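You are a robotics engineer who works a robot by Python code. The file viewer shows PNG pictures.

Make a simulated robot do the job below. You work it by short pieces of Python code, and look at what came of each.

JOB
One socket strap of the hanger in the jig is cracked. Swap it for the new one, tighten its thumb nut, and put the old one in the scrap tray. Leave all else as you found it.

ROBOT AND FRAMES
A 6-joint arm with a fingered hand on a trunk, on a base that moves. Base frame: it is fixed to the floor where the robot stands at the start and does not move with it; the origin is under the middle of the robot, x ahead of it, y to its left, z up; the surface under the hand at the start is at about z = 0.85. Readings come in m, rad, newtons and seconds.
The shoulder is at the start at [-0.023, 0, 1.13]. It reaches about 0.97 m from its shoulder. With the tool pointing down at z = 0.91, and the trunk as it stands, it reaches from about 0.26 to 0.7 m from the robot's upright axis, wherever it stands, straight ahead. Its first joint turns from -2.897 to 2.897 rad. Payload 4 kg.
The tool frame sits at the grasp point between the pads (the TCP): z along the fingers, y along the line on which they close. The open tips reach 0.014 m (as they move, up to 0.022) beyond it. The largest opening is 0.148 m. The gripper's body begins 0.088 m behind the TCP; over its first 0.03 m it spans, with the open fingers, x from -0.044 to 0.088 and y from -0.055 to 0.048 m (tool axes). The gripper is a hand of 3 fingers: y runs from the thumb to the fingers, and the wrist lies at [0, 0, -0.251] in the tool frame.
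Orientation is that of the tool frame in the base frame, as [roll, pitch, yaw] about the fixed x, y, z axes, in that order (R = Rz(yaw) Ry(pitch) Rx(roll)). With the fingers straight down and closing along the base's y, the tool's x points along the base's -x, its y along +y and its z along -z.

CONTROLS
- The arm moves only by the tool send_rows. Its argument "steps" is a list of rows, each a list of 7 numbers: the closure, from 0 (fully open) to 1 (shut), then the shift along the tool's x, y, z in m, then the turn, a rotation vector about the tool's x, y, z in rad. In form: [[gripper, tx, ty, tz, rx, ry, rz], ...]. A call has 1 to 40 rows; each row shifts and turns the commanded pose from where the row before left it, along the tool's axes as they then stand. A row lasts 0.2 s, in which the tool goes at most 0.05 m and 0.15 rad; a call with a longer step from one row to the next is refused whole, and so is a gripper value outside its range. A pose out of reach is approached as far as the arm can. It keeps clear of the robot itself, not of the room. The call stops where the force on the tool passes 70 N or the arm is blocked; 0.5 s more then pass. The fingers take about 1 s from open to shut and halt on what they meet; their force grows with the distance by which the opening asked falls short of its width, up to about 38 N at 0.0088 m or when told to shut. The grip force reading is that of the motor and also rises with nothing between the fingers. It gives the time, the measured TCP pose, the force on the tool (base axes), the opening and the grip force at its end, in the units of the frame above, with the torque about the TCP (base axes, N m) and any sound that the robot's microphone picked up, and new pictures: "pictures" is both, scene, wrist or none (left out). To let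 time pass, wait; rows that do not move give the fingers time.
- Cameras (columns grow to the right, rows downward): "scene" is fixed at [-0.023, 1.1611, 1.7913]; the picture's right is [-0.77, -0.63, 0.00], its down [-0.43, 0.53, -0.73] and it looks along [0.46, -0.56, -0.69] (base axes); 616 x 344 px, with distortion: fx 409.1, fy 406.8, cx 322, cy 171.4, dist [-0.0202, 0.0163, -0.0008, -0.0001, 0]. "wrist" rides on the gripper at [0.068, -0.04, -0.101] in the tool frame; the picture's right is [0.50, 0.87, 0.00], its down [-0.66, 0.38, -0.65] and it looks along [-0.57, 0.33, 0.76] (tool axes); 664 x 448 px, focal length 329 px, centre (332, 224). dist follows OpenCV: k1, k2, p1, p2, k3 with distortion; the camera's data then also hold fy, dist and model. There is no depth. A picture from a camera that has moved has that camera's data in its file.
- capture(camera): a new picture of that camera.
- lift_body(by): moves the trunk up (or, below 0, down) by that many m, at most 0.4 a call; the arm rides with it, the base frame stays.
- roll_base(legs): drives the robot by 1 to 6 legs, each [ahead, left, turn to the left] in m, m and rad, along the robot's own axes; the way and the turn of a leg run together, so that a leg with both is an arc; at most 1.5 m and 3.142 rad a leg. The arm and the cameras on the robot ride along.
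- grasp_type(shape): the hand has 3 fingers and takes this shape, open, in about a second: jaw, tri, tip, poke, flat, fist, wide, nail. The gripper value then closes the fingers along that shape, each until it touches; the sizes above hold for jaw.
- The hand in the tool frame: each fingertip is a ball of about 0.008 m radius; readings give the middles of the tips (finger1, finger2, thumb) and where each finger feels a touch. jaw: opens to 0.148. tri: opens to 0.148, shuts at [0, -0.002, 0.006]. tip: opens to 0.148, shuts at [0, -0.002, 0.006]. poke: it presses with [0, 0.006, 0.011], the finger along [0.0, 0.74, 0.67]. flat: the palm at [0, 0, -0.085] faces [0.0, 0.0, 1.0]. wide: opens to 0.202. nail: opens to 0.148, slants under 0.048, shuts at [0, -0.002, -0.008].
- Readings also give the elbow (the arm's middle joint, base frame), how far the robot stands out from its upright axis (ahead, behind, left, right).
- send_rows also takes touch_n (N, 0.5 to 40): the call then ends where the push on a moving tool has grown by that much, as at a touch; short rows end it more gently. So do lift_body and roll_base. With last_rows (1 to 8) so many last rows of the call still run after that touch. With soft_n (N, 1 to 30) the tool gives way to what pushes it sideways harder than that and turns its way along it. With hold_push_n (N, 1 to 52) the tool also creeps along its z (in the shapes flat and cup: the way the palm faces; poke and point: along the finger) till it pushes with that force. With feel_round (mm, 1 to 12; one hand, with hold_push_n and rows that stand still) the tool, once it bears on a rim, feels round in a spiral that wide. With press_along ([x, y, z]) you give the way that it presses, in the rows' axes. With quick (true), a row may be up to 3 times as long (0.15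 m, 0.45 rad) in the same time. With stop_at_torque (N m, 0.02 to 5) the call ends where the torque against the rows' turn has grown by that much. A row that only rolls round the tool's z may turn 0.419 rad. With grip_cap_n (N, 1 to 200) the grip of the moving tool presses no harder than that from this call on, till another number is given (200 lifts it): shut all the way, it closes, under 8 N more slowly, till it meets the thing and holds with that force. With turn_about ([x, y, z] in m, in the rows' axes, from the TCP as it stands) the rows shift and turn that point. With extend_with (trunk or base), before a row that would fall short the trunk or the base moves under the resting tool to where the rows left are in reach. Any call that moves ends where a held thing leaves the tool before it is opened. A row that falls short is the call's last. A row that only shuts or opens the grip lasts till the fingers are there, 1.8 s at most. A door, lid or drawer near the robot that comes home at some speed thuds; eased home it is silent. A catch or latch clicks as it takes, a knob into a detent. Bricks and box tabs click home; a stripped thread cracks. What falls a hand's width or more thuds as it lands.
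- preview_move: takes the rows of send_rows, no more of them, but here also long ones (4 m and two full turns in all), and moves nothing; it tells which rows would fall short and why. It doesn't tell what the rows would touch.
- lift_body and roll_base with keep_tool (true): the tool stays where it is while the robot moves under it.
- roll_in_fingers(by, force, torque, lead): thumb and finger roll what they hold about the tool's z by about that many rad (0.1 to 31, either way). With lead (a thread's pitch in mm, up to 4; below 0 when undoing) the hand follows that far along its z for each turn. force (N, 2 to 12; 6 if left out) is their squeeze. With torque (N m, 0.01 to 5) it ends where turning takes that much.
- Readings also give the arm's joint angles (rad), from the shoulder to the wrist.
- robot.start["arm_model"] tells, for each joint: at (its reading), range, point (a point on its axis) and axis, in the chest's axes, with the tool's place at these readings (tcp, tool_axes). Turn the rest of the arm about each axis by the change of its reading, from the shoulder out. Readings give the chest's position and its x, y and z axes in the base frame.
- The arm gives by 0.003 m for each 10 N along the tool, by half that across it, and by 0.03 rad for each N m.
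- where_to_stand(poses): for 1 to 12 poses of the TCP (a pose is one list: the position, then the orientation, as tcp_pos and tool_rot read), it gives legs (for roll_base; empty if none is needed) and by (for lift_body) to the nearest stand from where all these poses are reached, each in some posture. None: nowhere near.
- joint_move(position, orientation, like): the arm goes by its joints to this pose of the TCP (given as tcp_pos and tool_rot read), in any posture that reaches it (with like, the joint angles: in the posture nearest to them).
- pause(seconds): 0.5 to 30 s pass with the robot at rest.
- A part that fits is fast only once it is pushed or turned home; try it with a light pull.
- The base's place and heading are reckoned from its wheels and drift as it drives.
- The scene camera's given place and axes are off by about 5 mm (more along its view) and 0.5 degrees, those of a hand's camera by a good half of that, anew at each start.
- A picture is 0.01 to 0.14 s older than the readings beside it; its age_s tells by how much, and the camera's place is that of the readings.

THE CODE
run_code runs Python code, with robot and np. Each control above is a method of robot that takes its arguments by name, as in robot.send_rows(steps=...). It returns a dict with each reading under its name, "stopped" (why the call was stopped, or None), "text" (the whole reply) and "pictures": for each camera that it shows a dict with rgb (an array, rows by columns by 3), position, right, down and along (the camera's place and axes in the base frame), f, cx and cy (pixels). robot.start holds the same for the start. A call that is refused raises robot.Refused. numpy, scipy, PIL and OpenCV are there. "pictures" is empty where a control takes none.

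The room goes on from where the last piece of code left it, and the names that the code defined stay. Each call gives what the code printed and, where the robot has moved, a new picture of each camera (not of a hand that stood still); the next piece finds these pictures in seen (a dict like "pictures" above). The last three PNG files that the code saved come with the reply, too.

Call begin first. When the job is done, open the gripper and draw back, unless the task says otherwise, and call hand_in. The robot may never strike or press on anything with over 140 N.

Request:
begin()

```text
The code runs in /workdir/runs/start0.
time: 0.0
tcp_pos: [0.3967, -0.0908, 1.0773]
tool_rot: [3.142, 0.0, 3.141]
wrist_force: [-0.1, -0.2, 0.2]
moment: [0.02, 0.0, 0.01]
finger_gap: 0.1478
grasp_force: 0.0
shape: jaw
fingertips: [[0.0708, 0.0404, 0.0057], [-0.0706, 0.0408, 0.006], [-0.0004, -0.0815, 0.0053]]
joint angles: [0.23, 0.103, 0.0, 1.929, 0.035, 0.988, -1.819]
elbow: [0.0932, -0.0168, 1.4856]
trunk travel left (down, up): [-0.279, 0.037]
robot x, y, heading: [0.0009, 0.0014, 0.001]
stands out: [0.48, 0.274, 0.347, 0.26]
chest position: [-0.0521, 0.0001, 1.1347]
chest axes: [[0.9919, 0.0, -0.1272], [0.0, 1.0, 0.0], [0.1272, 0.0, 0.9919]]
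at 0 s; pictures: scene, wrist
```

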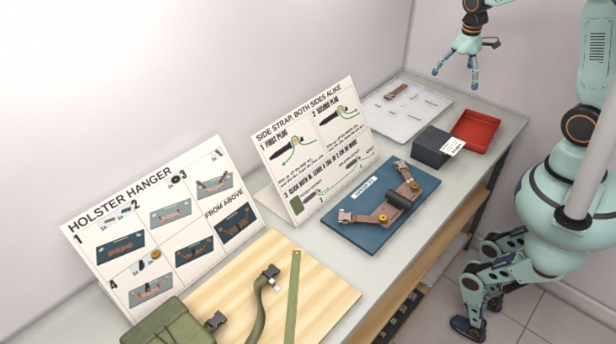

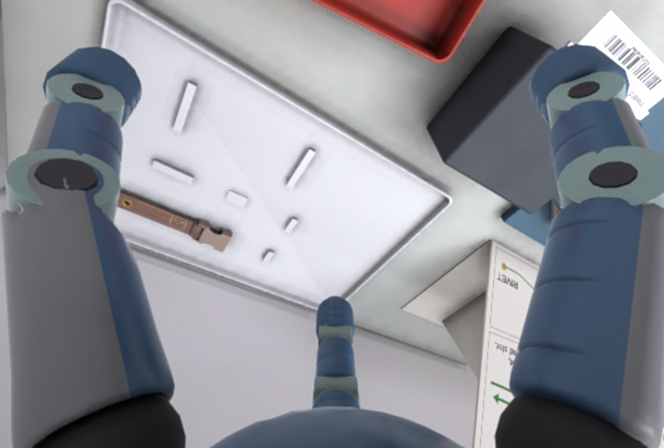

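```python
import numpy as np, cv2
from PIL import Image
print({k:(v if k not in('pictures','text') else None) for k,v in robot.start.items()})
for k,p in robot.start['pictures'].items():
    print(k,{a:b for a,b in p.items() if a!='rgb'})
s=robot.start['pictures']['scene']['rgb']
Image.fromarray(s).resize((616*3,344*3),Image.LANCZOS).save('s0.png')
Image.fromarray(s[60:270,290:520]).resize((230*6,210*6),Image.LANCZOS).save('s1.png')
```

```text
{'stopped': None, 'text': None, 'time': 0.0, 'tcp_pos': [0.3967, -0.0908, 1.0773], 'tool_rot': [3.142, 0.0, 3.141], 'wrist_force': [-0.1, -0.2, 0.2], 'moment': [0.02, 0.0, 0.01], 'finger_gap': 0.1478, 'grasp_force': 0.0, 'shape': 'jaw', 'fingertips': [[0.0708, 0.0404, 0.0057], [-0.0706, 0.0408, 0.006], [-0.0004, -0.0815, 0.0053]], 'joint angles': [0.23, 0.103, 0.0, 1.929, 0.035, 0.988, -1.819], 'elbow': [0.0932, -0.0168, 1.4856], 'trunk travel left (down, up)': [-0.279, 0.037], 'robot x, y, heading': [0.0009, 0.0014, 0.001], 'stands out': [0.48, 0.274, 0.347, 0.26], 'chest position': [-0.0521, 0.0001, 1.1347], 'chest axes': [[0.9919, 0.0, -0.1272], [0.0, 1.0, 0.0], [0.1272, 0.0, 0.9919]], 'pictures': None, 'arm_model': {'at': [0.23003, 0.10228, 0.0, 1.92772, 0.03473, 0.98733, -1.81811], 'range': [[-2.86234, 2.86234], [-1.46608, 2.05949], [0.0, 0.0], [0.03491, 2.56563], [-2.86234, 2.86234], [-2.00713, 2.00713], [-3.00197, 3.00197]], 'point': [[0.03, 0.0, -0.1675], [0.03, 0.0, 0.0], [0.0412, -0.0026, 0.1117], [0.1041, -0.0173, 0.3686], [0.217, -0.0438, 0.3536], [0.4221, -0.0918, 0.2494], [0.431, -0.0918, 0.18]], 'axis': [[0.0, 0.0, -1.0], [0.228, 0.9737, 0.0], [0.0, 0.0, 0.0], [0.228, 0.9737, 0.0], [0.8728, -0.2044, -0.4433], [0.2429, 0.9696, 0.0311], [0.1274, -0.0001, -0.9919]], 'slides': [False, False, False, False, False, False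, False], 'tcp': [0.454, -0.0918, 0.0008], 'tool_axes': [[-0.9919, 0.0, -0.1274], [0.0, 1.0, -0.0001], [0.1274, -0.0001, -0.9919]]}}
scene {'position': array([-0.023 ,  1.1611,  1.7913]), 'right': array([-0.7745, -0.6326,  0.    ]), 'down': array([-0.435 ,  0.5325, -0.7261]), 'along': array([ 0.4593, -0.5623, -0.6876]), 'f': 409.1, 'cx': 322.0, 'cy': 171.4, 'fy': 406.8, 'dist': array([-0.0202,  0.0163, -0.0008, -0.0001,  0.    ]), 'model': 'radial', 'age_s': 0.102}
wrist {'position': array([ 0.3297, -0.1319,  1.177 ]), 'right': array([-4.990e-01,  8.666e-01, -7.000e-04]), 'down': array([0.6549, 0.3776, 0.6546]), 'along': array([ 0.5675,  0.3262, -0.7559]), 'f': 329.0, 'cx': 332.0, 'cy': 224.0, 'age_s': 0.102}
at 0 s; pictures: s0.png, s1.png
```

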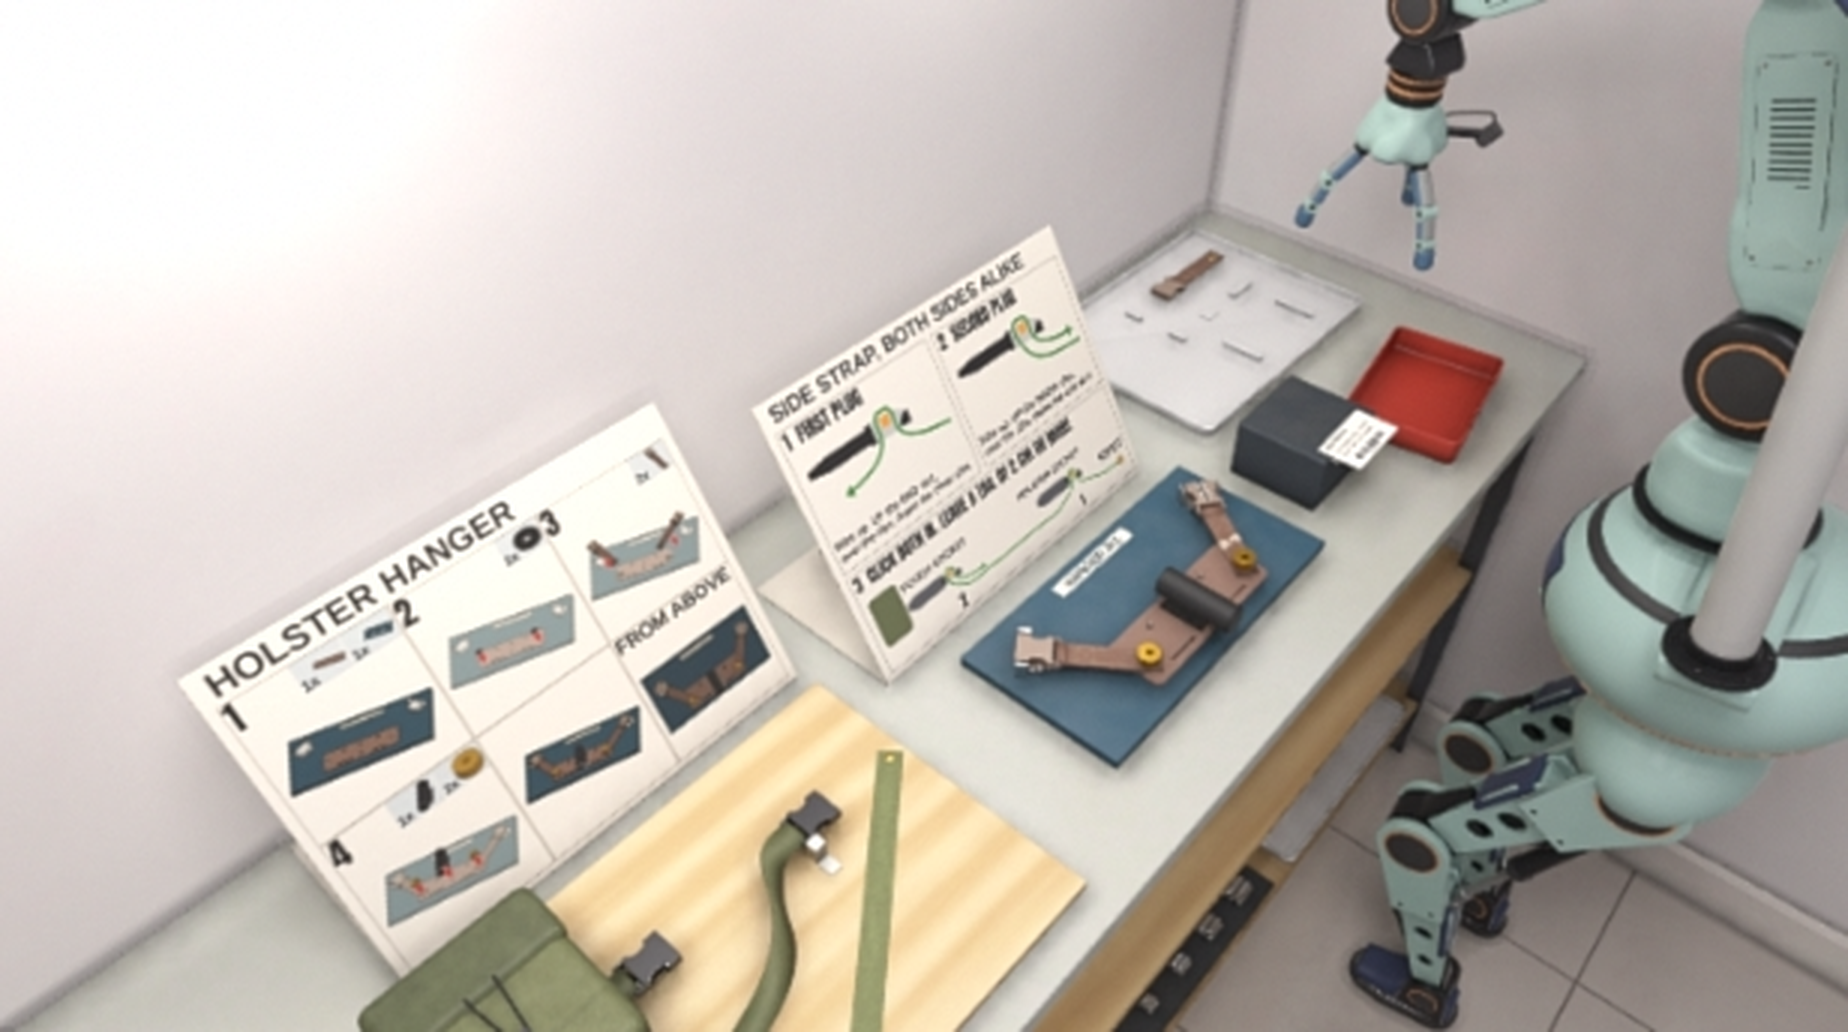

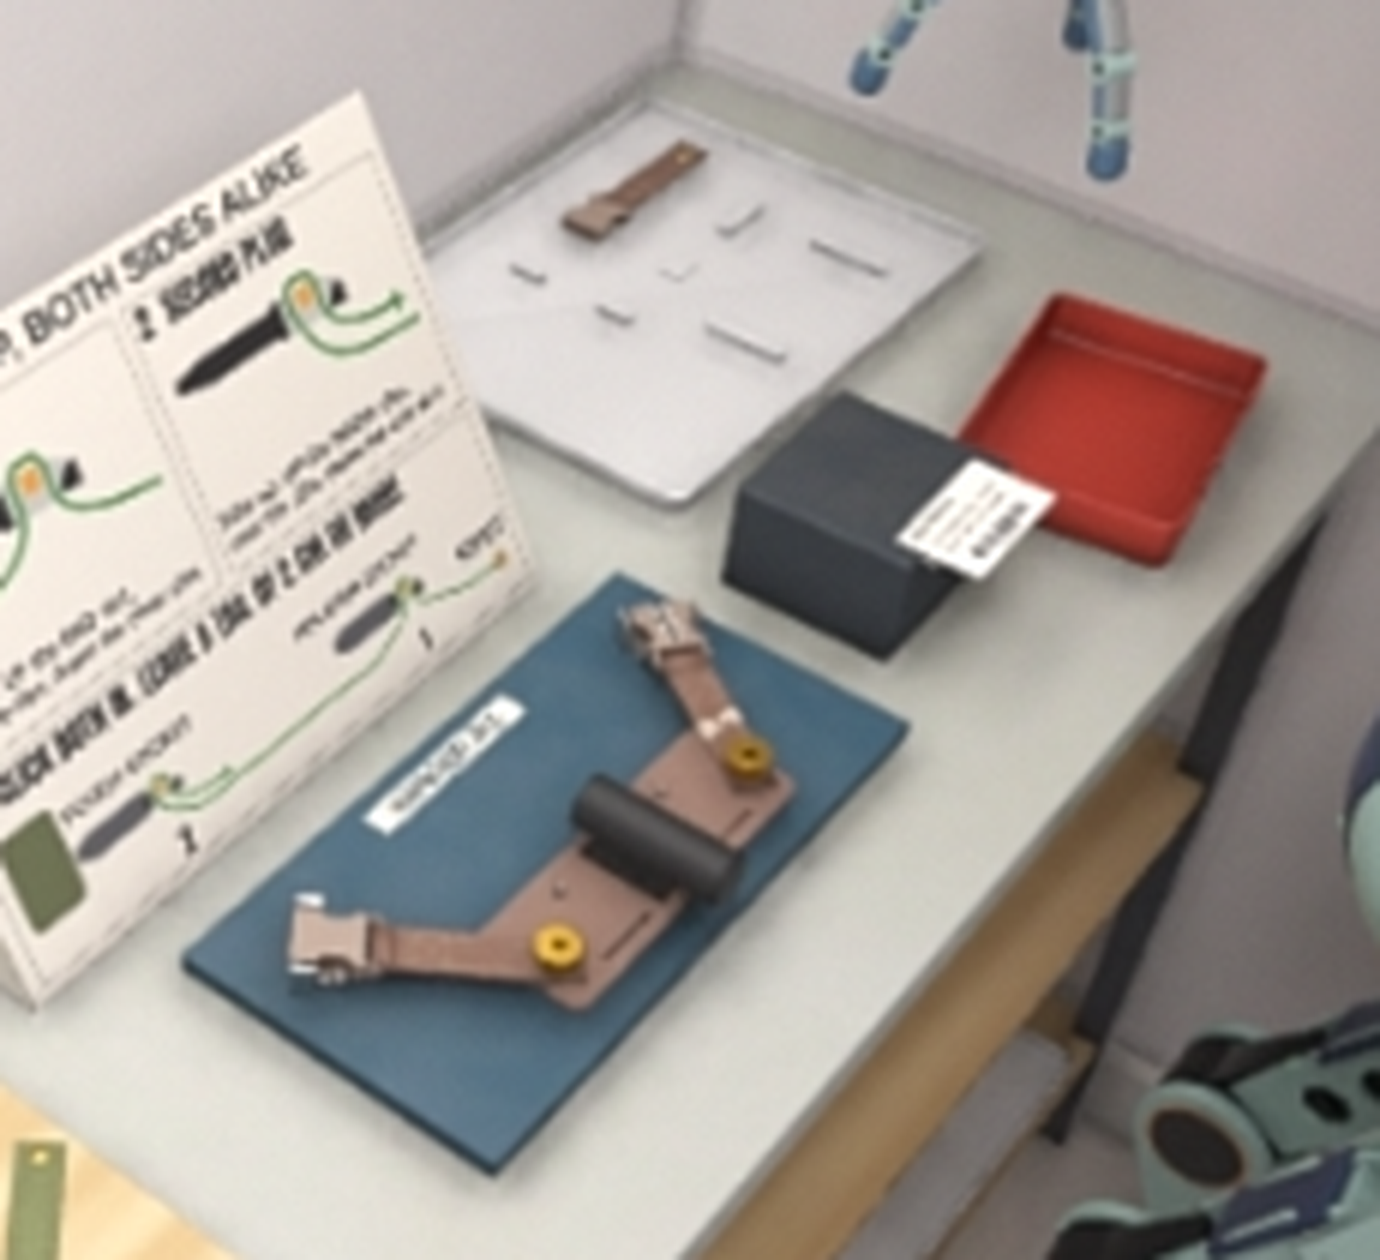

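```python
from scipy.spatial.transform import Rotation as Rot
def ray(p,u,v):
    if 'dist' in p:
        K=np.array([[p['f'],0,p['cx']],[0,p.get('fy',p['f']),p['cy']],[0,0,1]])
        x,y=cv2.undistortPoints(np.array([[[u,v]]],float),K,np.array(p['dist'],float))[0,0]
    else:
        x=(u-p['cx'])/p['f'];y=(v-p['cy'])/p['f']
    d=np.array(p['along'])+x*np.array(p['right'])+y*np.array(p['down'])
    return np.array(p['position']),d/np.linalg.norm(d)
def hit(p,u,v,z):
    o,d=ray(p,u,v); return o+d*(z-o[2])/d[2]
def proj(p,X):
    X=np.array(X,float)-np.array(p['position'])
    c=np.stack([X@np.array(p['right']),X@np.array(p['down']),X@np.array(p['along'])],-1)
    x=c[...,0]/c[...,2];y=c[...,1]/c[...,2]
    if 'dist' in p:
        k1,k2,p1,p2,k3=p['dist'];r2=x*x+y*y;g=1+k1*r2+k2*r2**2+k3*r2**3
        x,y=x*g+2*p1*x*y+p2*(r2+2*x*x),y*g+p1*(r2+2*y*y)+2*p2*x*y
    return np.stack([x*p['f']+p['cx'],y*p.get('fy',p['f'])+p['cy']],-1)
def tri(obs):
    A=np.zeros((3,3));b=np.zeros(3);R=[]
    for p,u,v in obs:
        o,d=ray(p,u,v);M=np.eye(3)-np.outer(d,d);A+=M;b+=M@o;R.append((o,M))
    X=np.linalg.solve(A,b)
    return X,[round(float(np.linalg.norm(M@(X-o))),5) for o,M in R]
np.set_printoptions(precision=4,suppress=True,linewidth=160)
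S0=robot.start['pictures']['scene'];W0=robot.start['pictures']['wrist']
for n,(u,v,z) in dict(nutR=(1243,557,.87),nutL=(1149,655,.87),sockR=(1200,497,.87),sockL=(1037,650,.87),newsock=(1168,290,.86),newhole=(1212,258,.86),red=(1428,395,.85),box=(1295,410,.9),j1=(962,660,.86),j2=(1180,467,.86),j3=(1324,543,.86),j4=(1117,763,.86),post1=(888,684,.85),post2=(1140,477,.85),edge=(1587,357,.85),edge2=(1030,1030,.85),corner=(1210,210,.85)).items():
    print(n,hit(S0,u/3,v/3,z))
print(tri([(S0,1212/3,258/3),(W0,127,202)]),tri([(S0,1168/3,290/3),(W0,215,236)]))
```

```text
nutR [0.3245 0.2742 0.87  ]
nutL [0.3275 0.4503 0.87  ]
sockR [0.409 0.222 0.87 ]
sockL [0.4158 0.5141 0.87  ]
newsock [ 0.6689 -0.1236  0.86  ]
newhole [ 0.665  -0.2335  0.86  ]
red [ 0.2969 -0.1414  0.85  ]
box [0.3881 0.0531 0.9   ]
j1 [0.4699 0.5639 0.86  ]
j2 [0.4585 0.1821 0.86  ]
j3 [0.2712 0.1905 0.86  ]
j4 [0.2834 0.5689 0.86  ]
post1 [0.5117 0.6265 0.85  ]
post2 [0.49   0.2159 0.85  ]
edge [ 0.1702 -0.3488  0.85  ]
edge2 [0.1983 0.8119 0.85  ]
corner [ 0.7459 -0.3653  0.85  ]
(array([ 0.6605, -0.2266,  0.8629]), [0.00197, 0.00197]) (array([ 0.6646, -0.1185,  0.8617]), [0.00251, 0.00251])
at 0 s; pictures: none, as the robot has not moved
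```

```python
ST={'r':robot.start,'g':0.0}
def pose(r=None):
    r=r or ST['r']; return np.array(r['tcp_pos']),Rot.from_euler('xyz',r['tool_rot']).as_matrix()
def Rdown(yaw_deg=0):
    return Rot.from_euler('z',yaw_deg,degrees=True).as_matrix()@np.diag([-1.,1,-1])
def show(r,extra=()):
    ks=['time','stopped','tcp_pos','tool_rot','wrist_force','moment','finger_gap','grasp_force']+list(extra)
    print({k:r.get(k) for k in ks})
def rows_to(p1,R1=None,g=None,step=0.03,astep=0.12,p0=None,R0=None):
    a,b=pose()
    p0=a if p0 is None else np.array(p0,float);R0=b if R0 is None else R0
    R1=R0 if R1 is None else R1
    g=ST['g'] if g is None else g
    p1=np.array(p1,float);rv=Rot.from_matrix(R0.T@R1).as_rotvec()
    n=int(max(1,np.ceil(np.linalg.norm(p1-p0)/step),np.ceil(np.linalg.norm(rv)/astep)))
    rows=[];R=R0.copy()
    for i in range(n):
        rows.append([g]+list(R.T@(p1-p0)/n)+list(rv/n));R=R@Rot.from_rotvec(rv/n).as_matrix()
    return [[float(x) for x in r] for r in rows]
def send(rows,**k):
    r=robot.send_rows(steps=rows,**k);ST['r']=r;ST['g']=rows[-1][0];return r
def go(p1,R1=None,g=None,step=0.03,astep=0.12,quiet=False,**k):
    rows=rows_to(p1,R1,g,step,astep)
    for i in range(0,len(rows),40):
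        r=send(rows[i:i+40],**k)
        if r['stopped']:break
    if not quiet or r['stopped']:show(r)
    return r
def cap(c='wrist'):
    r=robot.capture(camera=c);return r['pictures'][c]
def save(p,name,box=None,s=2):
    im=p['rgb'] if box is None else p['rgb'][box[1]:box[3],box[0]:box[2]]
    Image.fromarray(im).resize((int(im.shape[1]*s),int(im.shape[0]*s)),Image.LANCZOS).save(name)
r=go([0.36,0.33,1.07],Rdown(0))
print(r['text'])
P1=cap();save(P1,'a.png')
```

```text
{'time': 3.5, 'stopped': None, 'tcp_pos': [0.3588, 0.3324, 1.0708], 'tool_rot': [-3.139, 0.001, -3.141], 'wrist_force': [0.0, -0.5, 0.2], 'moment': [-0.02, -0.01, 0.0], 'finger_gap': 0.1478, 'grasp_force': 0.2}
time: 3.5
tcp_pos: [0.3588, 0.3324, 1.0708]
tool_rot: [-3.139, 0.001, -3.141]
wrist_force: [0.0, -0.5, 0.2]
moment: [-0.02, -0.01, 0.0]
finger_gap: 0.1478
grasp_force: 0.2
shape: jaw
fingertips: [[0.0708, 0.0404, 0.0057], [-0.0706, 0.0408, 0.006], [-0.0004, -0.0815, 0.0053]]
joint angles: [-0.756, 0.323, 0.0, 1.662, -0.103, 1.066, -0.77]
elbow: [0.1339, 0.1044, 1.4561]
joints allow a turn about the tool's z of: [3.665, -2.094]
trunk travel left (down, up): [-0.279, 0.037]
robot x, y, heading: [0.0009, 0.0014, 0.001]
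stands out: [0.442, 0.274, 0.391, 0.26]
chest position: [-0.0522, 0.0002, 1.1347]
chest axes: [[0.9919, 0.0, -0.1271], [0.0, 1.0, 0.0], [0.1271, 0.0, 0.9919]]
at 4 s; pictures: scene, wrist, a.png
```

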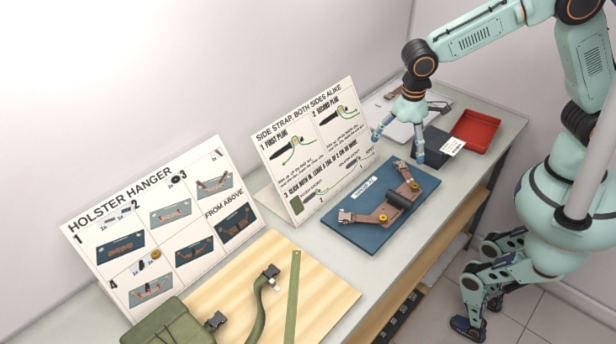

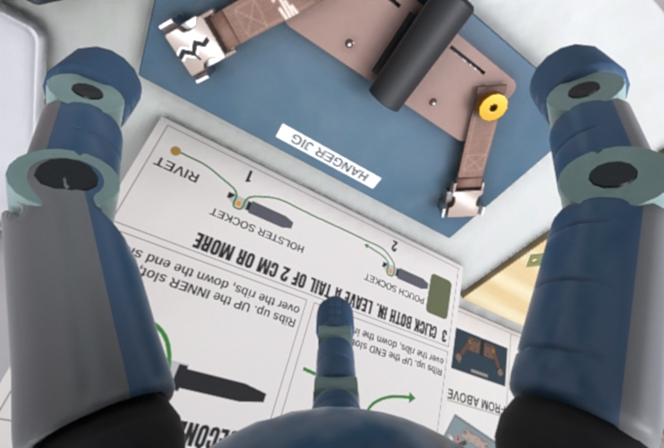

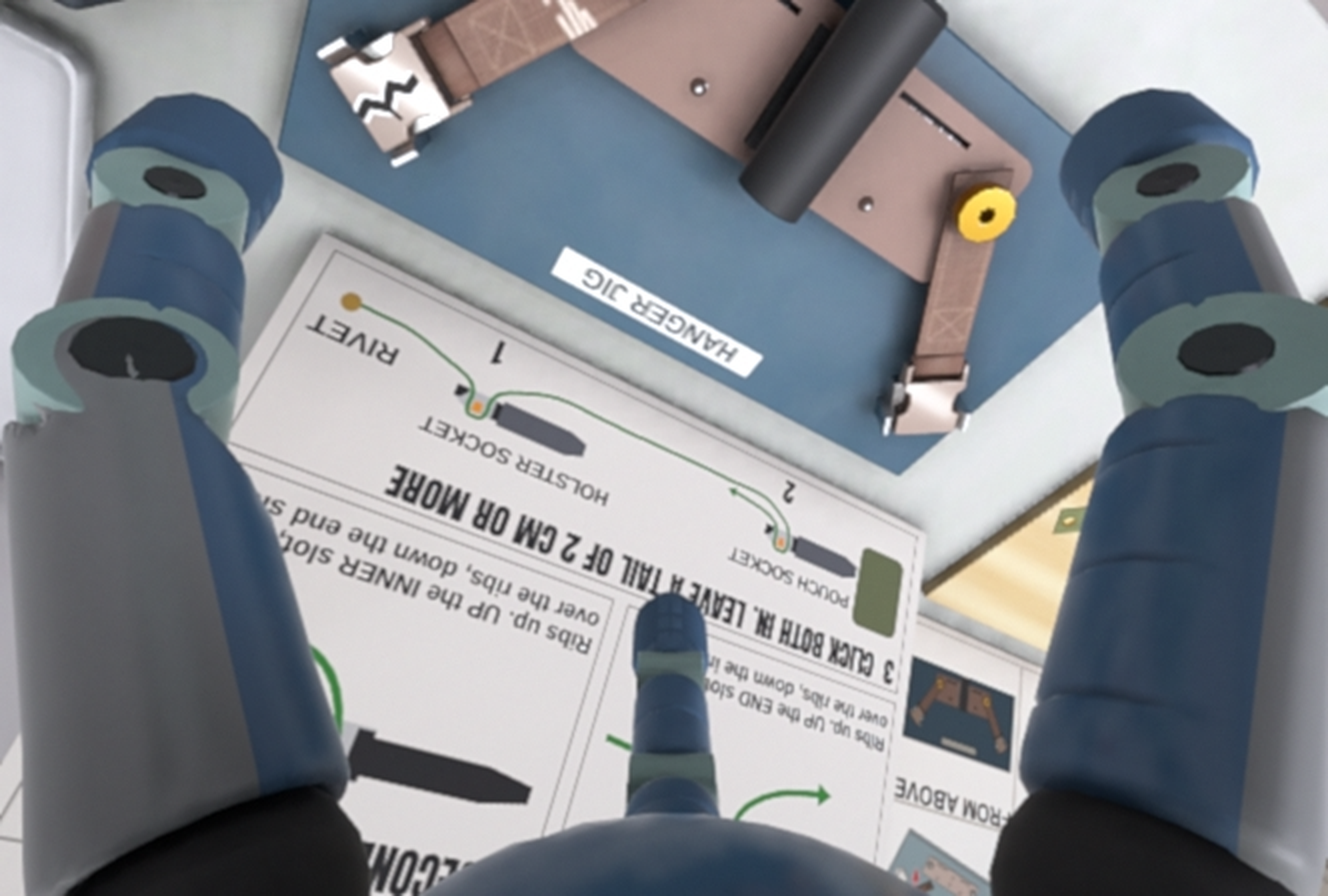

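```python
R1=Rdown(0)
R1=Rot.from_rotvec(np.radians(20)*np.array([0.5,-0.866,0])).as_matrix()@R1
print(R1[:,2])
rows=rows_to([0.36,0.62,1.08],R1)
print(robot.preview_move(steps=rows)['text'])
r=go([0.36,0.62,1.08],R1)
P2=cap();
Image.fromarray(P2['rgb'][::-1,::-1]).resize((664*2,448*2),Image.LANCZOS).save('a.png')
```

```text
[ 0.2962  0.171  -0.9397]
every row is in reach
fingertips at the last pose, as now bent (base frame): [[0.295, 0.661, 1.06], [0.431, 0.657, 1.102], [0.366, 0.538, 1.06]]
{'time': 6.0, 'stopped': None, 'tcp_pos': [0.3613, 0.6178, 1.0786], 'tool_rot': [2.962, 0.302, 3.114], 'wrist_force': [0.4, 0.0, -0.3], 'moment': [0.04, 0.01, 0.03], 'finger_gap': 0.1478, 'grasp_force': 0.0}
at 6 s; pictures: scene, wrist, a.png
```

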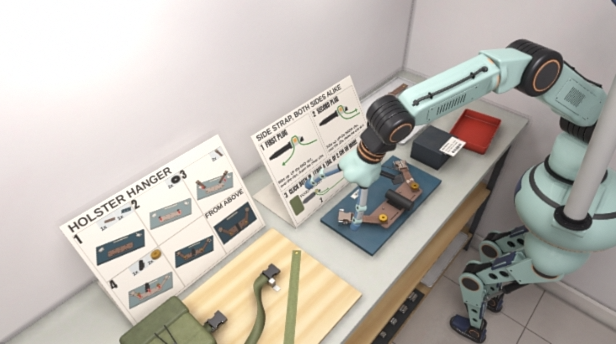

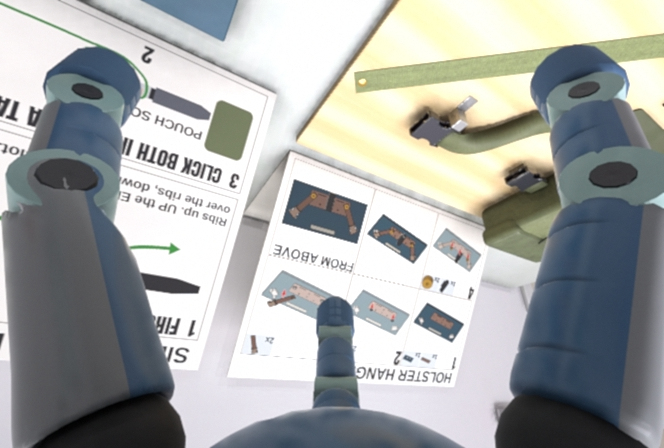

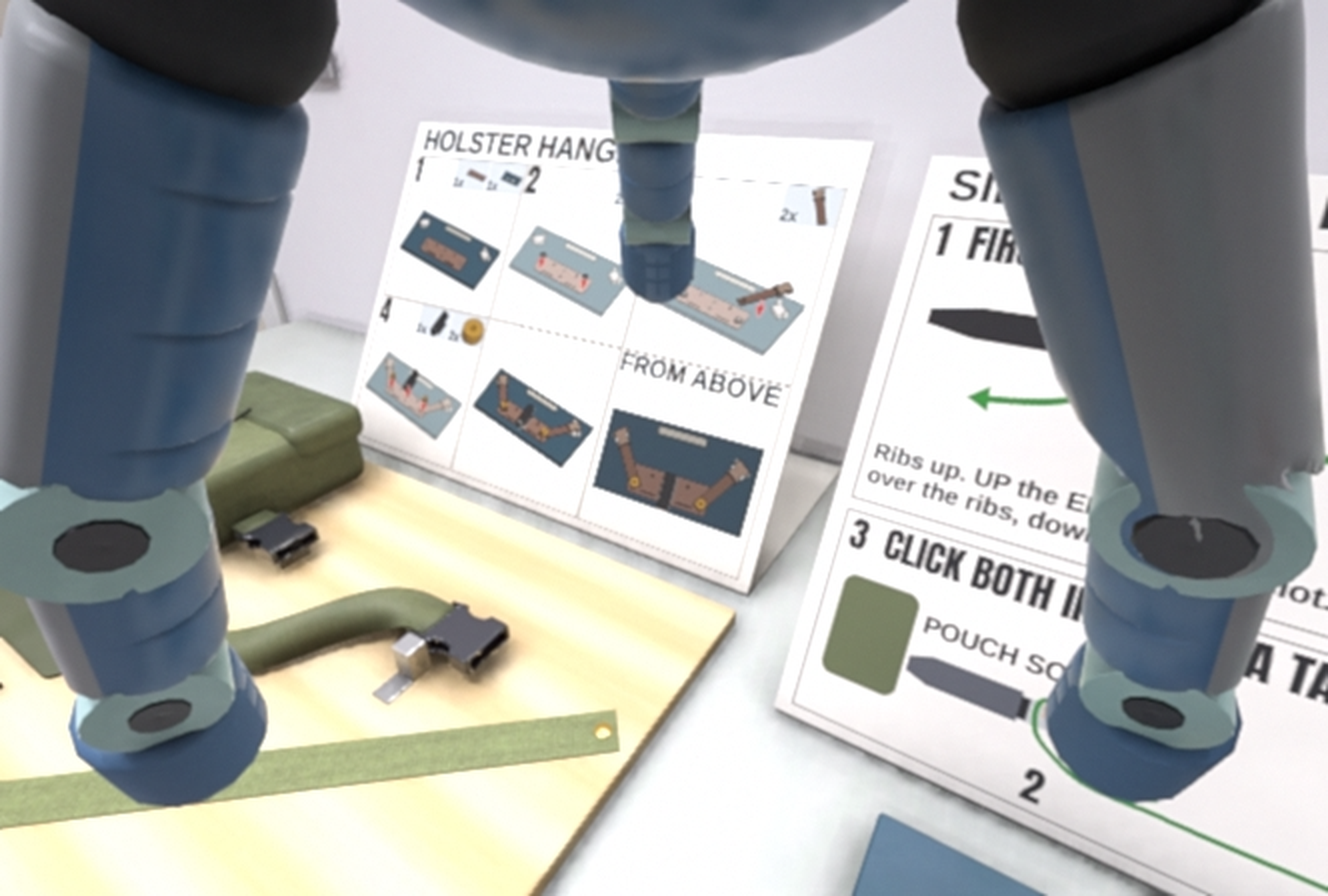

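```python
r=go([0.34,0.40,1.04],Rdown(0))
r=go([0.33,0.27,0.97],Rdown(0))
P3=cap();save(P3,'a.png')
r=go([0.33,0.22,0.97],Rdown(0))
P4=cap();save(P4,'b.png')
r=go([0.33,0.44,0.97],Rdown(0))
P5=cap();save(P5,'c.png')
```

```text
{'time': 8.0, 'stopped': None, 'tcp_pos': [0.3397, 0.3987, 1.0406], 'tool_rot': [3.134, 0.002, -3.141], 'wrist_force': [0.1, -0.9, 0.0], 'moment': [-0.01, 0.01, -0.02], 'finger_gap': 0.1478, 'grasp_force': 0.1}
{'time': 9.4, 'stopped': None, 'tcp_pos': [0.33, 0.27, 0.9709], 'tool_rot': [-3.137, 0.0, -3.141], 'wrist_force': [-0.6, -0.2, 0.3], 'moment': [0.0, 0.01, 0.02], 'finger_gap': 0.1478, 'grasp_force': 0.1}
{'time': 10.3, 'stopped': None, 'tcp_pos': [0.3296, 0.2209, 0.971], 'tool_rot': [-3.141, -0.003, -3.141], 'wrist_force': [-0.3, -0.5, 0.5], 'moment': [0.0, 0.0, -0.01], 'finger_gap': 0.1478, 'grasp_force': 0.0}
{'time': 12.4, 'stopped': None, 'tcp_pos': [0.3327, 0.4383, 0.968], 'tool_rot': [-3.137, -0.002, 3.141], 'wrist_force': [0.2, -0.5, -0.8], 'moment': [0.01, -0.01, 0.0], 'finger_gap': 0.1478, 'grasp_force': 0.1}
at 12 s; pictures: scene, wrist, a.png, b.png, c.png
```

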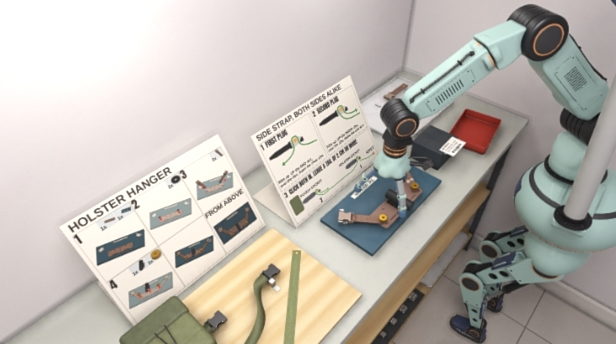

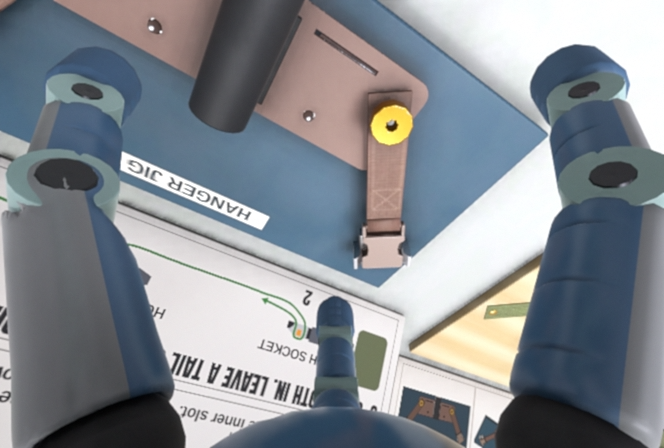

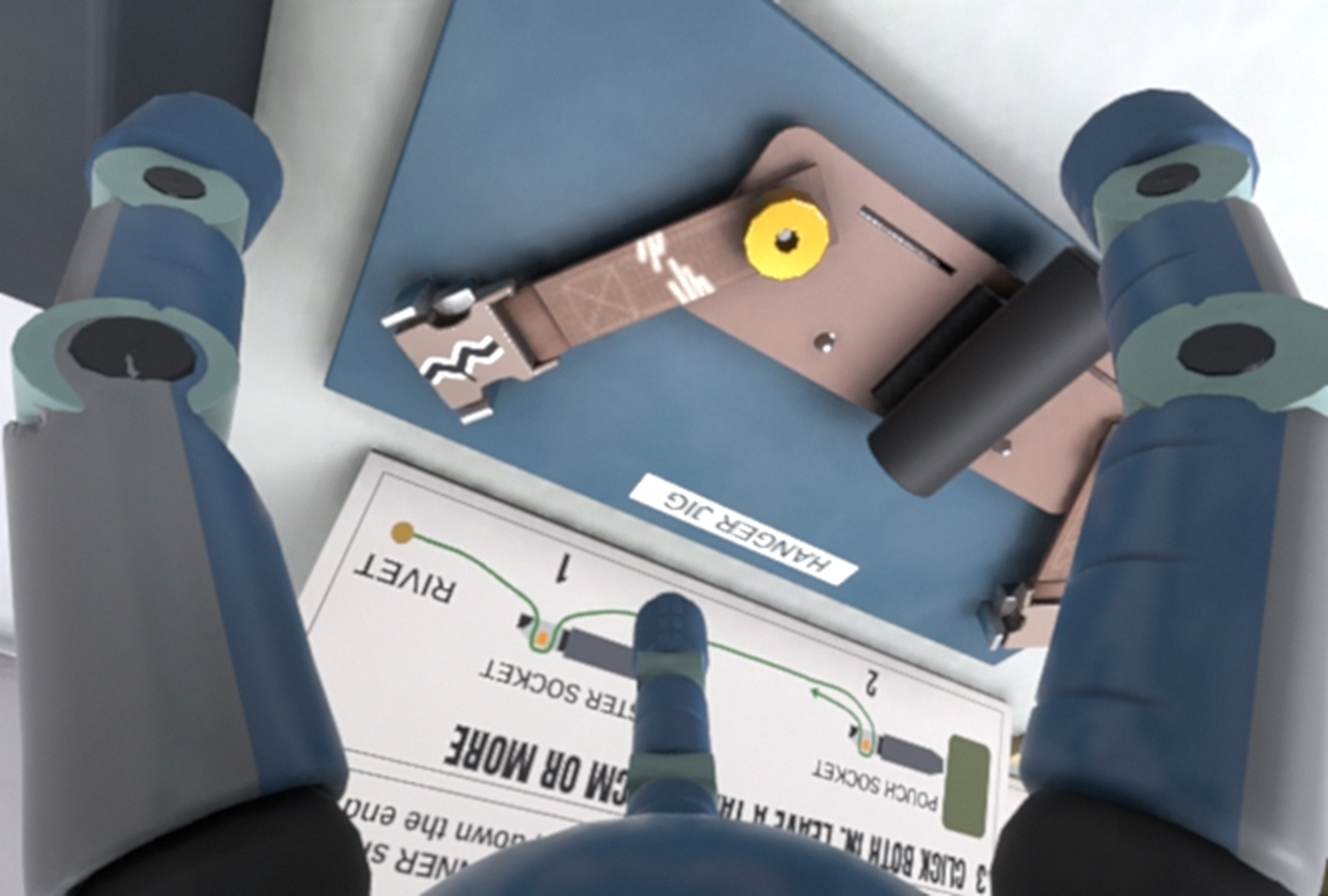

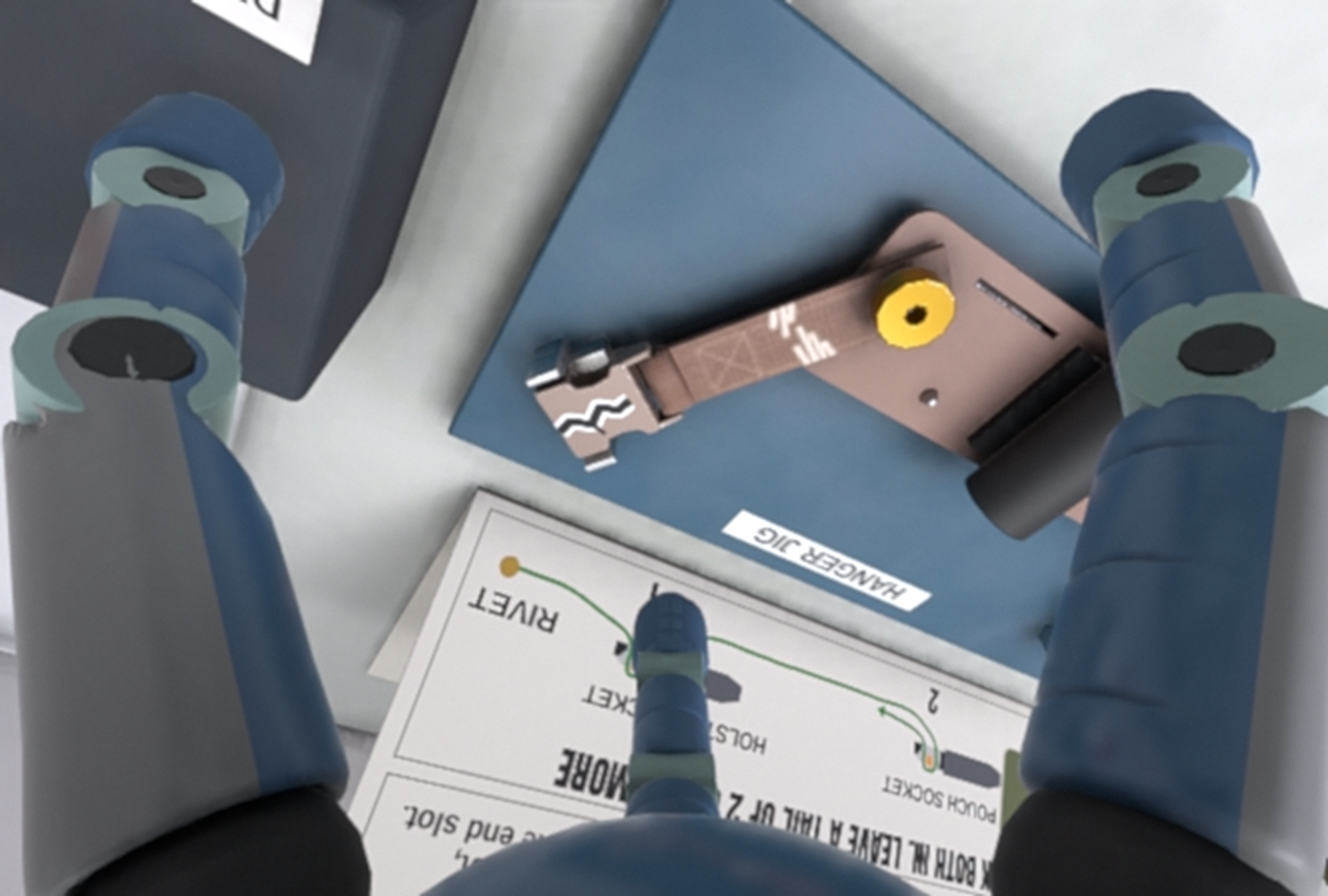

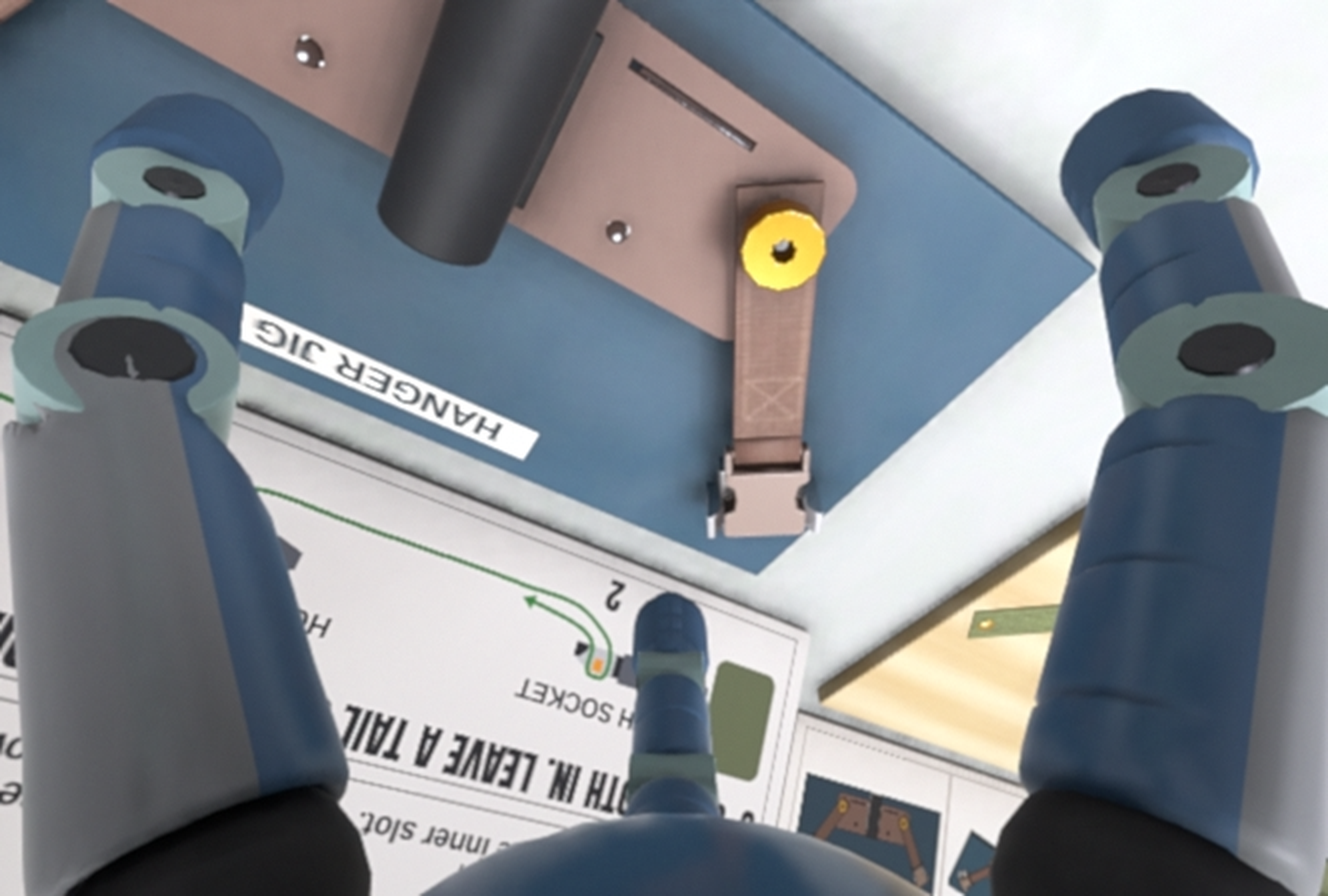

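```python
V=[]
def capv():
    p=cap();pp,RR=pose();p['tcp']=pp;p['R']=RR;return p
r=go([0.335,0.27,0.97],Rdown(0))
for yaw in [60,0,-60,-120,-180]:
    r=go([0.335,0.265,0.945],Rdown(yaw),astep=0.14)
    r=send([[0,0,0,0,0,0,0]]*2)
    V.append(capv())
print(r['text'])
def mont(L,name,cols=2,s=1):
    ims=[cv2.resize(x,None,fx=s,fy=s,interpolation=cv2.INTER_CUBIC) for x in L]
    while len(ims)%cols: ims.append(np.zeros_like(ims[0]))
    Image.fromarray(np.vstack([np.hstack(ims[i:i+cols]) for i in range(0,len(ims),cols)])).save(name)
mont([v['rgb'] for v in V],'a.png')
```

```text
{'time': 14.1, 'stopped': None, 'tcp_pos': [0.3303, 0.2725, 0.9694], 'tool_rot': [3.137, 0.001, 3.141], 'wrist_force': [-0.1, 0.3, 0.6], 'moment': [-0.02, -0.02, -0.02], 'finger_gap': 0.1478, 'grasp_force': 0.0}
{'time': 16.0, 'stopped': None, 'tcp_pos': [0.3377, 0.2638, 0.9452], 'tool_rot': [-3.14, -0.004, -2.091], 'wrist_force': [-0.3, 0.2, 0.1], 'moment': [-0.02, -0.03, -0.02], 'finger_gap': 0.1478, 'grasp_force': 0.1}
{'time': 18.5, 'stopped': None, 'tcp_pos': [0.3349, 0.2663, 0.9456], 'tool_rot': [3.139, -0.004, 3.14], 'wrist_force': [-0.3, 0.4, -0.2], 'moment': [-0.01, 0.04, 0.0], 'finger_gap': 0.1478, 'grasp_force': 0.1}
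{'time': 21.0, 'stopped': None, 'tcp_pos': [0.3358, 0.2644, 0.9457], 'tool_rot': [3.139, 0.006, 2.09], 'wrist_force': [0.5, 0.3, -0.6], 'moment': [0.01, -0.04, 0.01], 'finger_gap': 0.1478, 'grasp_force': 0.1}
{'time': 23.5, 'stopped': None, 'tcp_pos': [0.3354, 0.2642, 0.9446], 'tool_rot': [-3.14, 0.0, 1.048], 'wrist_force': [-0.3, 0.9, 0.4], 'moment': [0.0, 0.02, 0.01], 'finger_gap': 0.1478, 'grasp_force': 0.0}
{'time': 26.0, 'stopped': None, 'tcp_pos': [0.3353, 0.2665, 0.9452], 'tool_rot': [-3.136, 0.001, -0.003], 'wrist_force': [-0.3, 0.1, 0.3], 'moment': [-0.04, 0.0, 0.0], 'finger_gap': 0.1478, 'grasp_force': 0.1}
time: 26.4
tcp_pos: [0.3353, 0.2665, 0.9452]
tool_rot: [-3.138, 0.002, 0.001]
wrist_force: [-1.0, -0.6, 0.4]
mean force: [0.13, -0.02, 0.03]
moment: [0.03, -0.01, 0.01]
finger_gap: 0.1478
grasp_force: 0.0
shape: jaw
fingertips: [[0.0708, 0.0404, 0.0057], [-0.0706, 0.0408, 0.006], [-0.0004, -0.0815, 0.0053]]
joint angles: [-0.651, 0.372, 0.0, 2.012, -0.119, 0.66, 2.311]
elbow: [0.1581, 0.1052, 1.4477]
joints allow a turn about the tool's z of: [0.698, -5.236]
trunk travel left (down, up): [-0.279, 0.037]
robot x, y, heading: [0.0009, 0.0014, 0.001]
stands out: [0.43, 0.274, 0.356, 0.26]
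chest position: [-0.0521, 0.0001, 1.1347]
chest axes: [[0.9919, 0.0, -0.1272], [0.0, 1.0, 0.0], [0.1272, 0.0, 0.9919]]
at 26 s; pictures: scene, wrist, a.png
```

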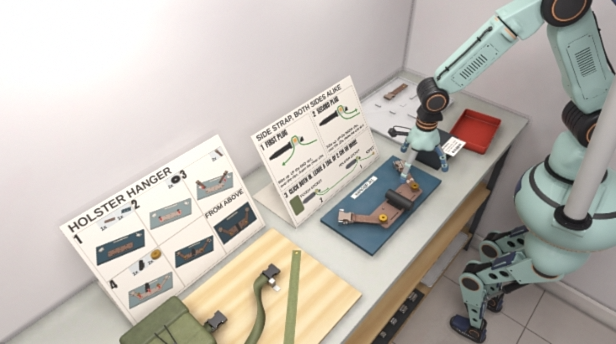

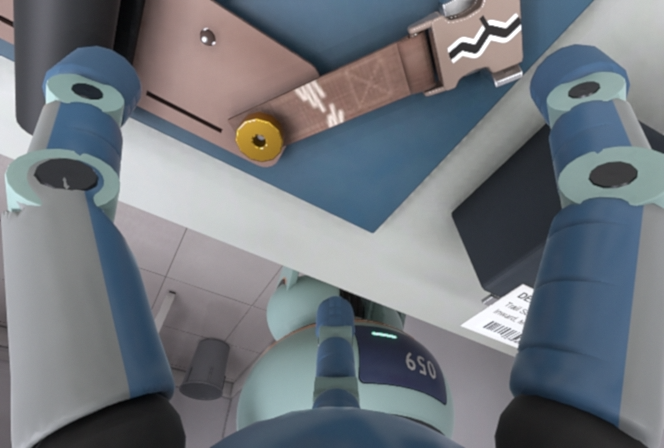

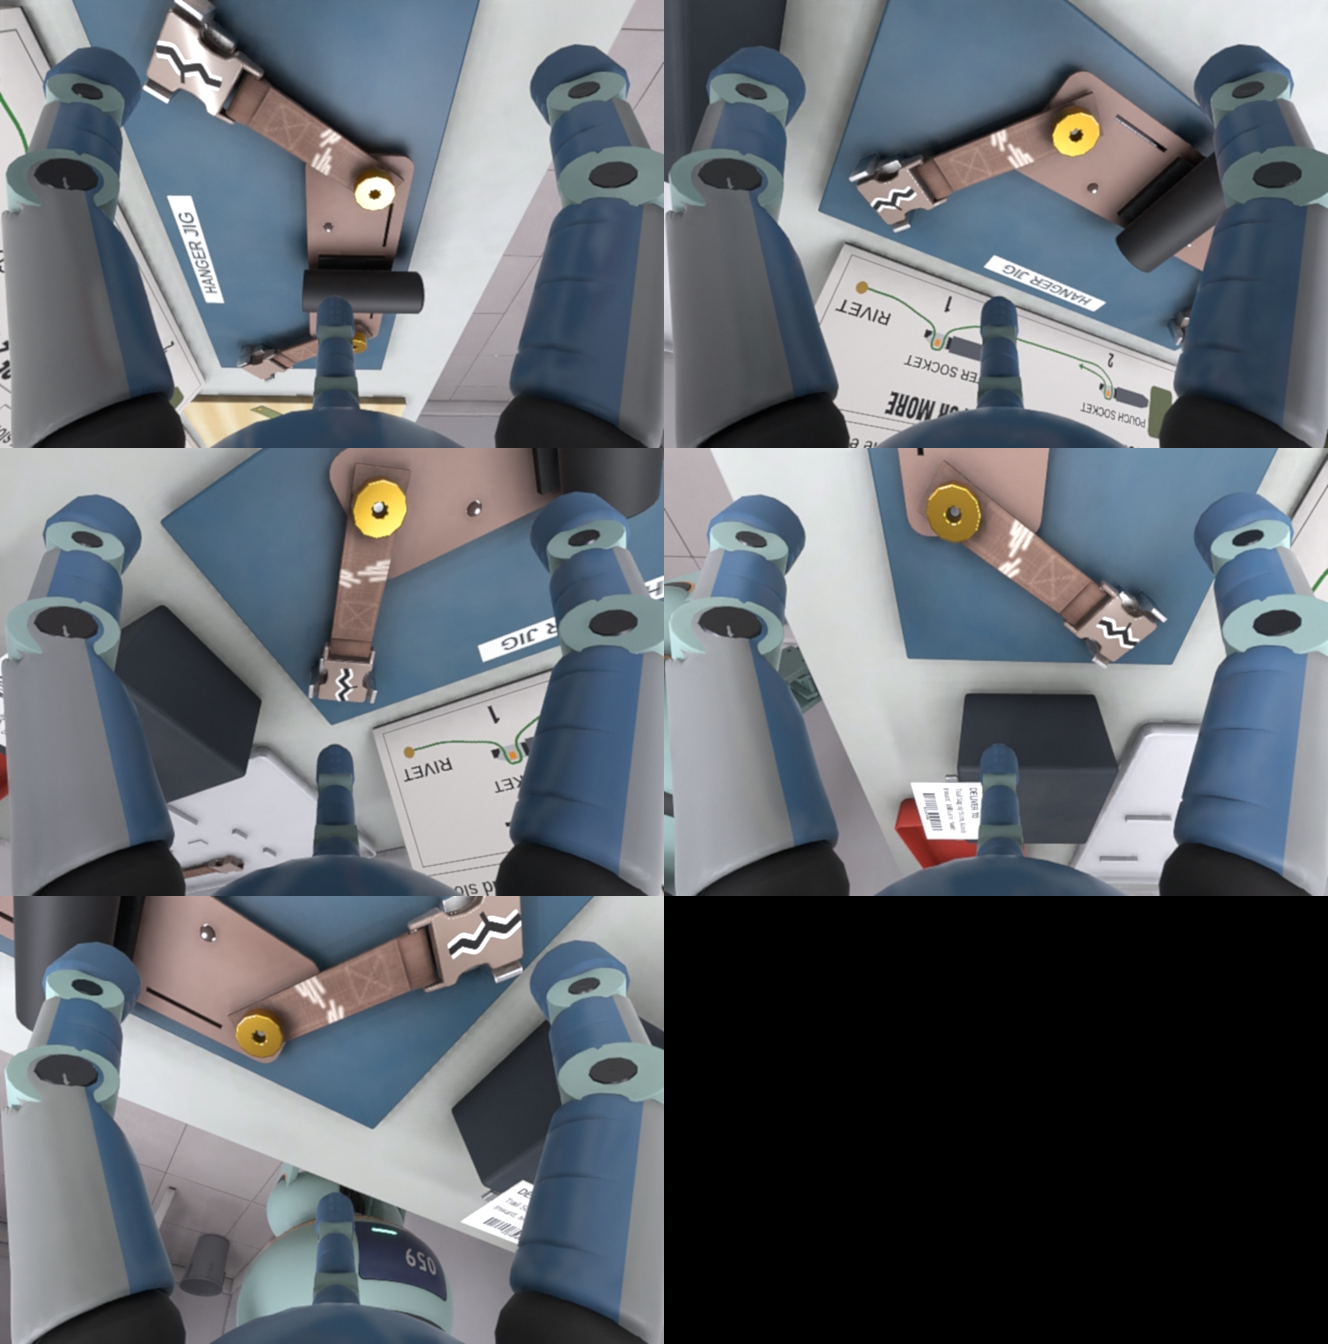

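```python
def ortho(p,z,x0,x1,y0,y1,res=0.0002):
    # picture: up = +x, left = +y
    xs=np.arange(x1,x0,-res);ys=np.arange(y1,y0,-res)
    X,Y=np.meshgrid(xs,ys,indexing='ij')
    uv=proj(p,np.stack([X,Y,np.full_like(X,z)],-1)).astype(np.float32)
    return cv2.remap(p['rgb'],uv[...,0],uv[...,1],cv2.INTER_CUBIC)
nut_uv=[(374,193),(1076-664,135),(379,509-448),(954-664,514-448),(259,1037-896)]
print(tri([(v,)+uv for v,uv in zip(V,nut_uv)]))
mont([v['rgb'][int(uv[1])-50:int(uv[1])+50,int(uv[0])-50:int(uv[0])+50] for v,uv in zip(V,nut_uv)],'a.png',3,5)
mont([ortho(v,0.875,0.27,0.47,0.17,0.37,0.0004) for v in V+[P3]],'b.png',3,1)
```

```text
(array([0.3143, 0.2994, 0.8852]), [0.00152, 0.00153, 0.0015, 0.00032, 0.00203])
at 26 s; pictures: a.png, b.png
```

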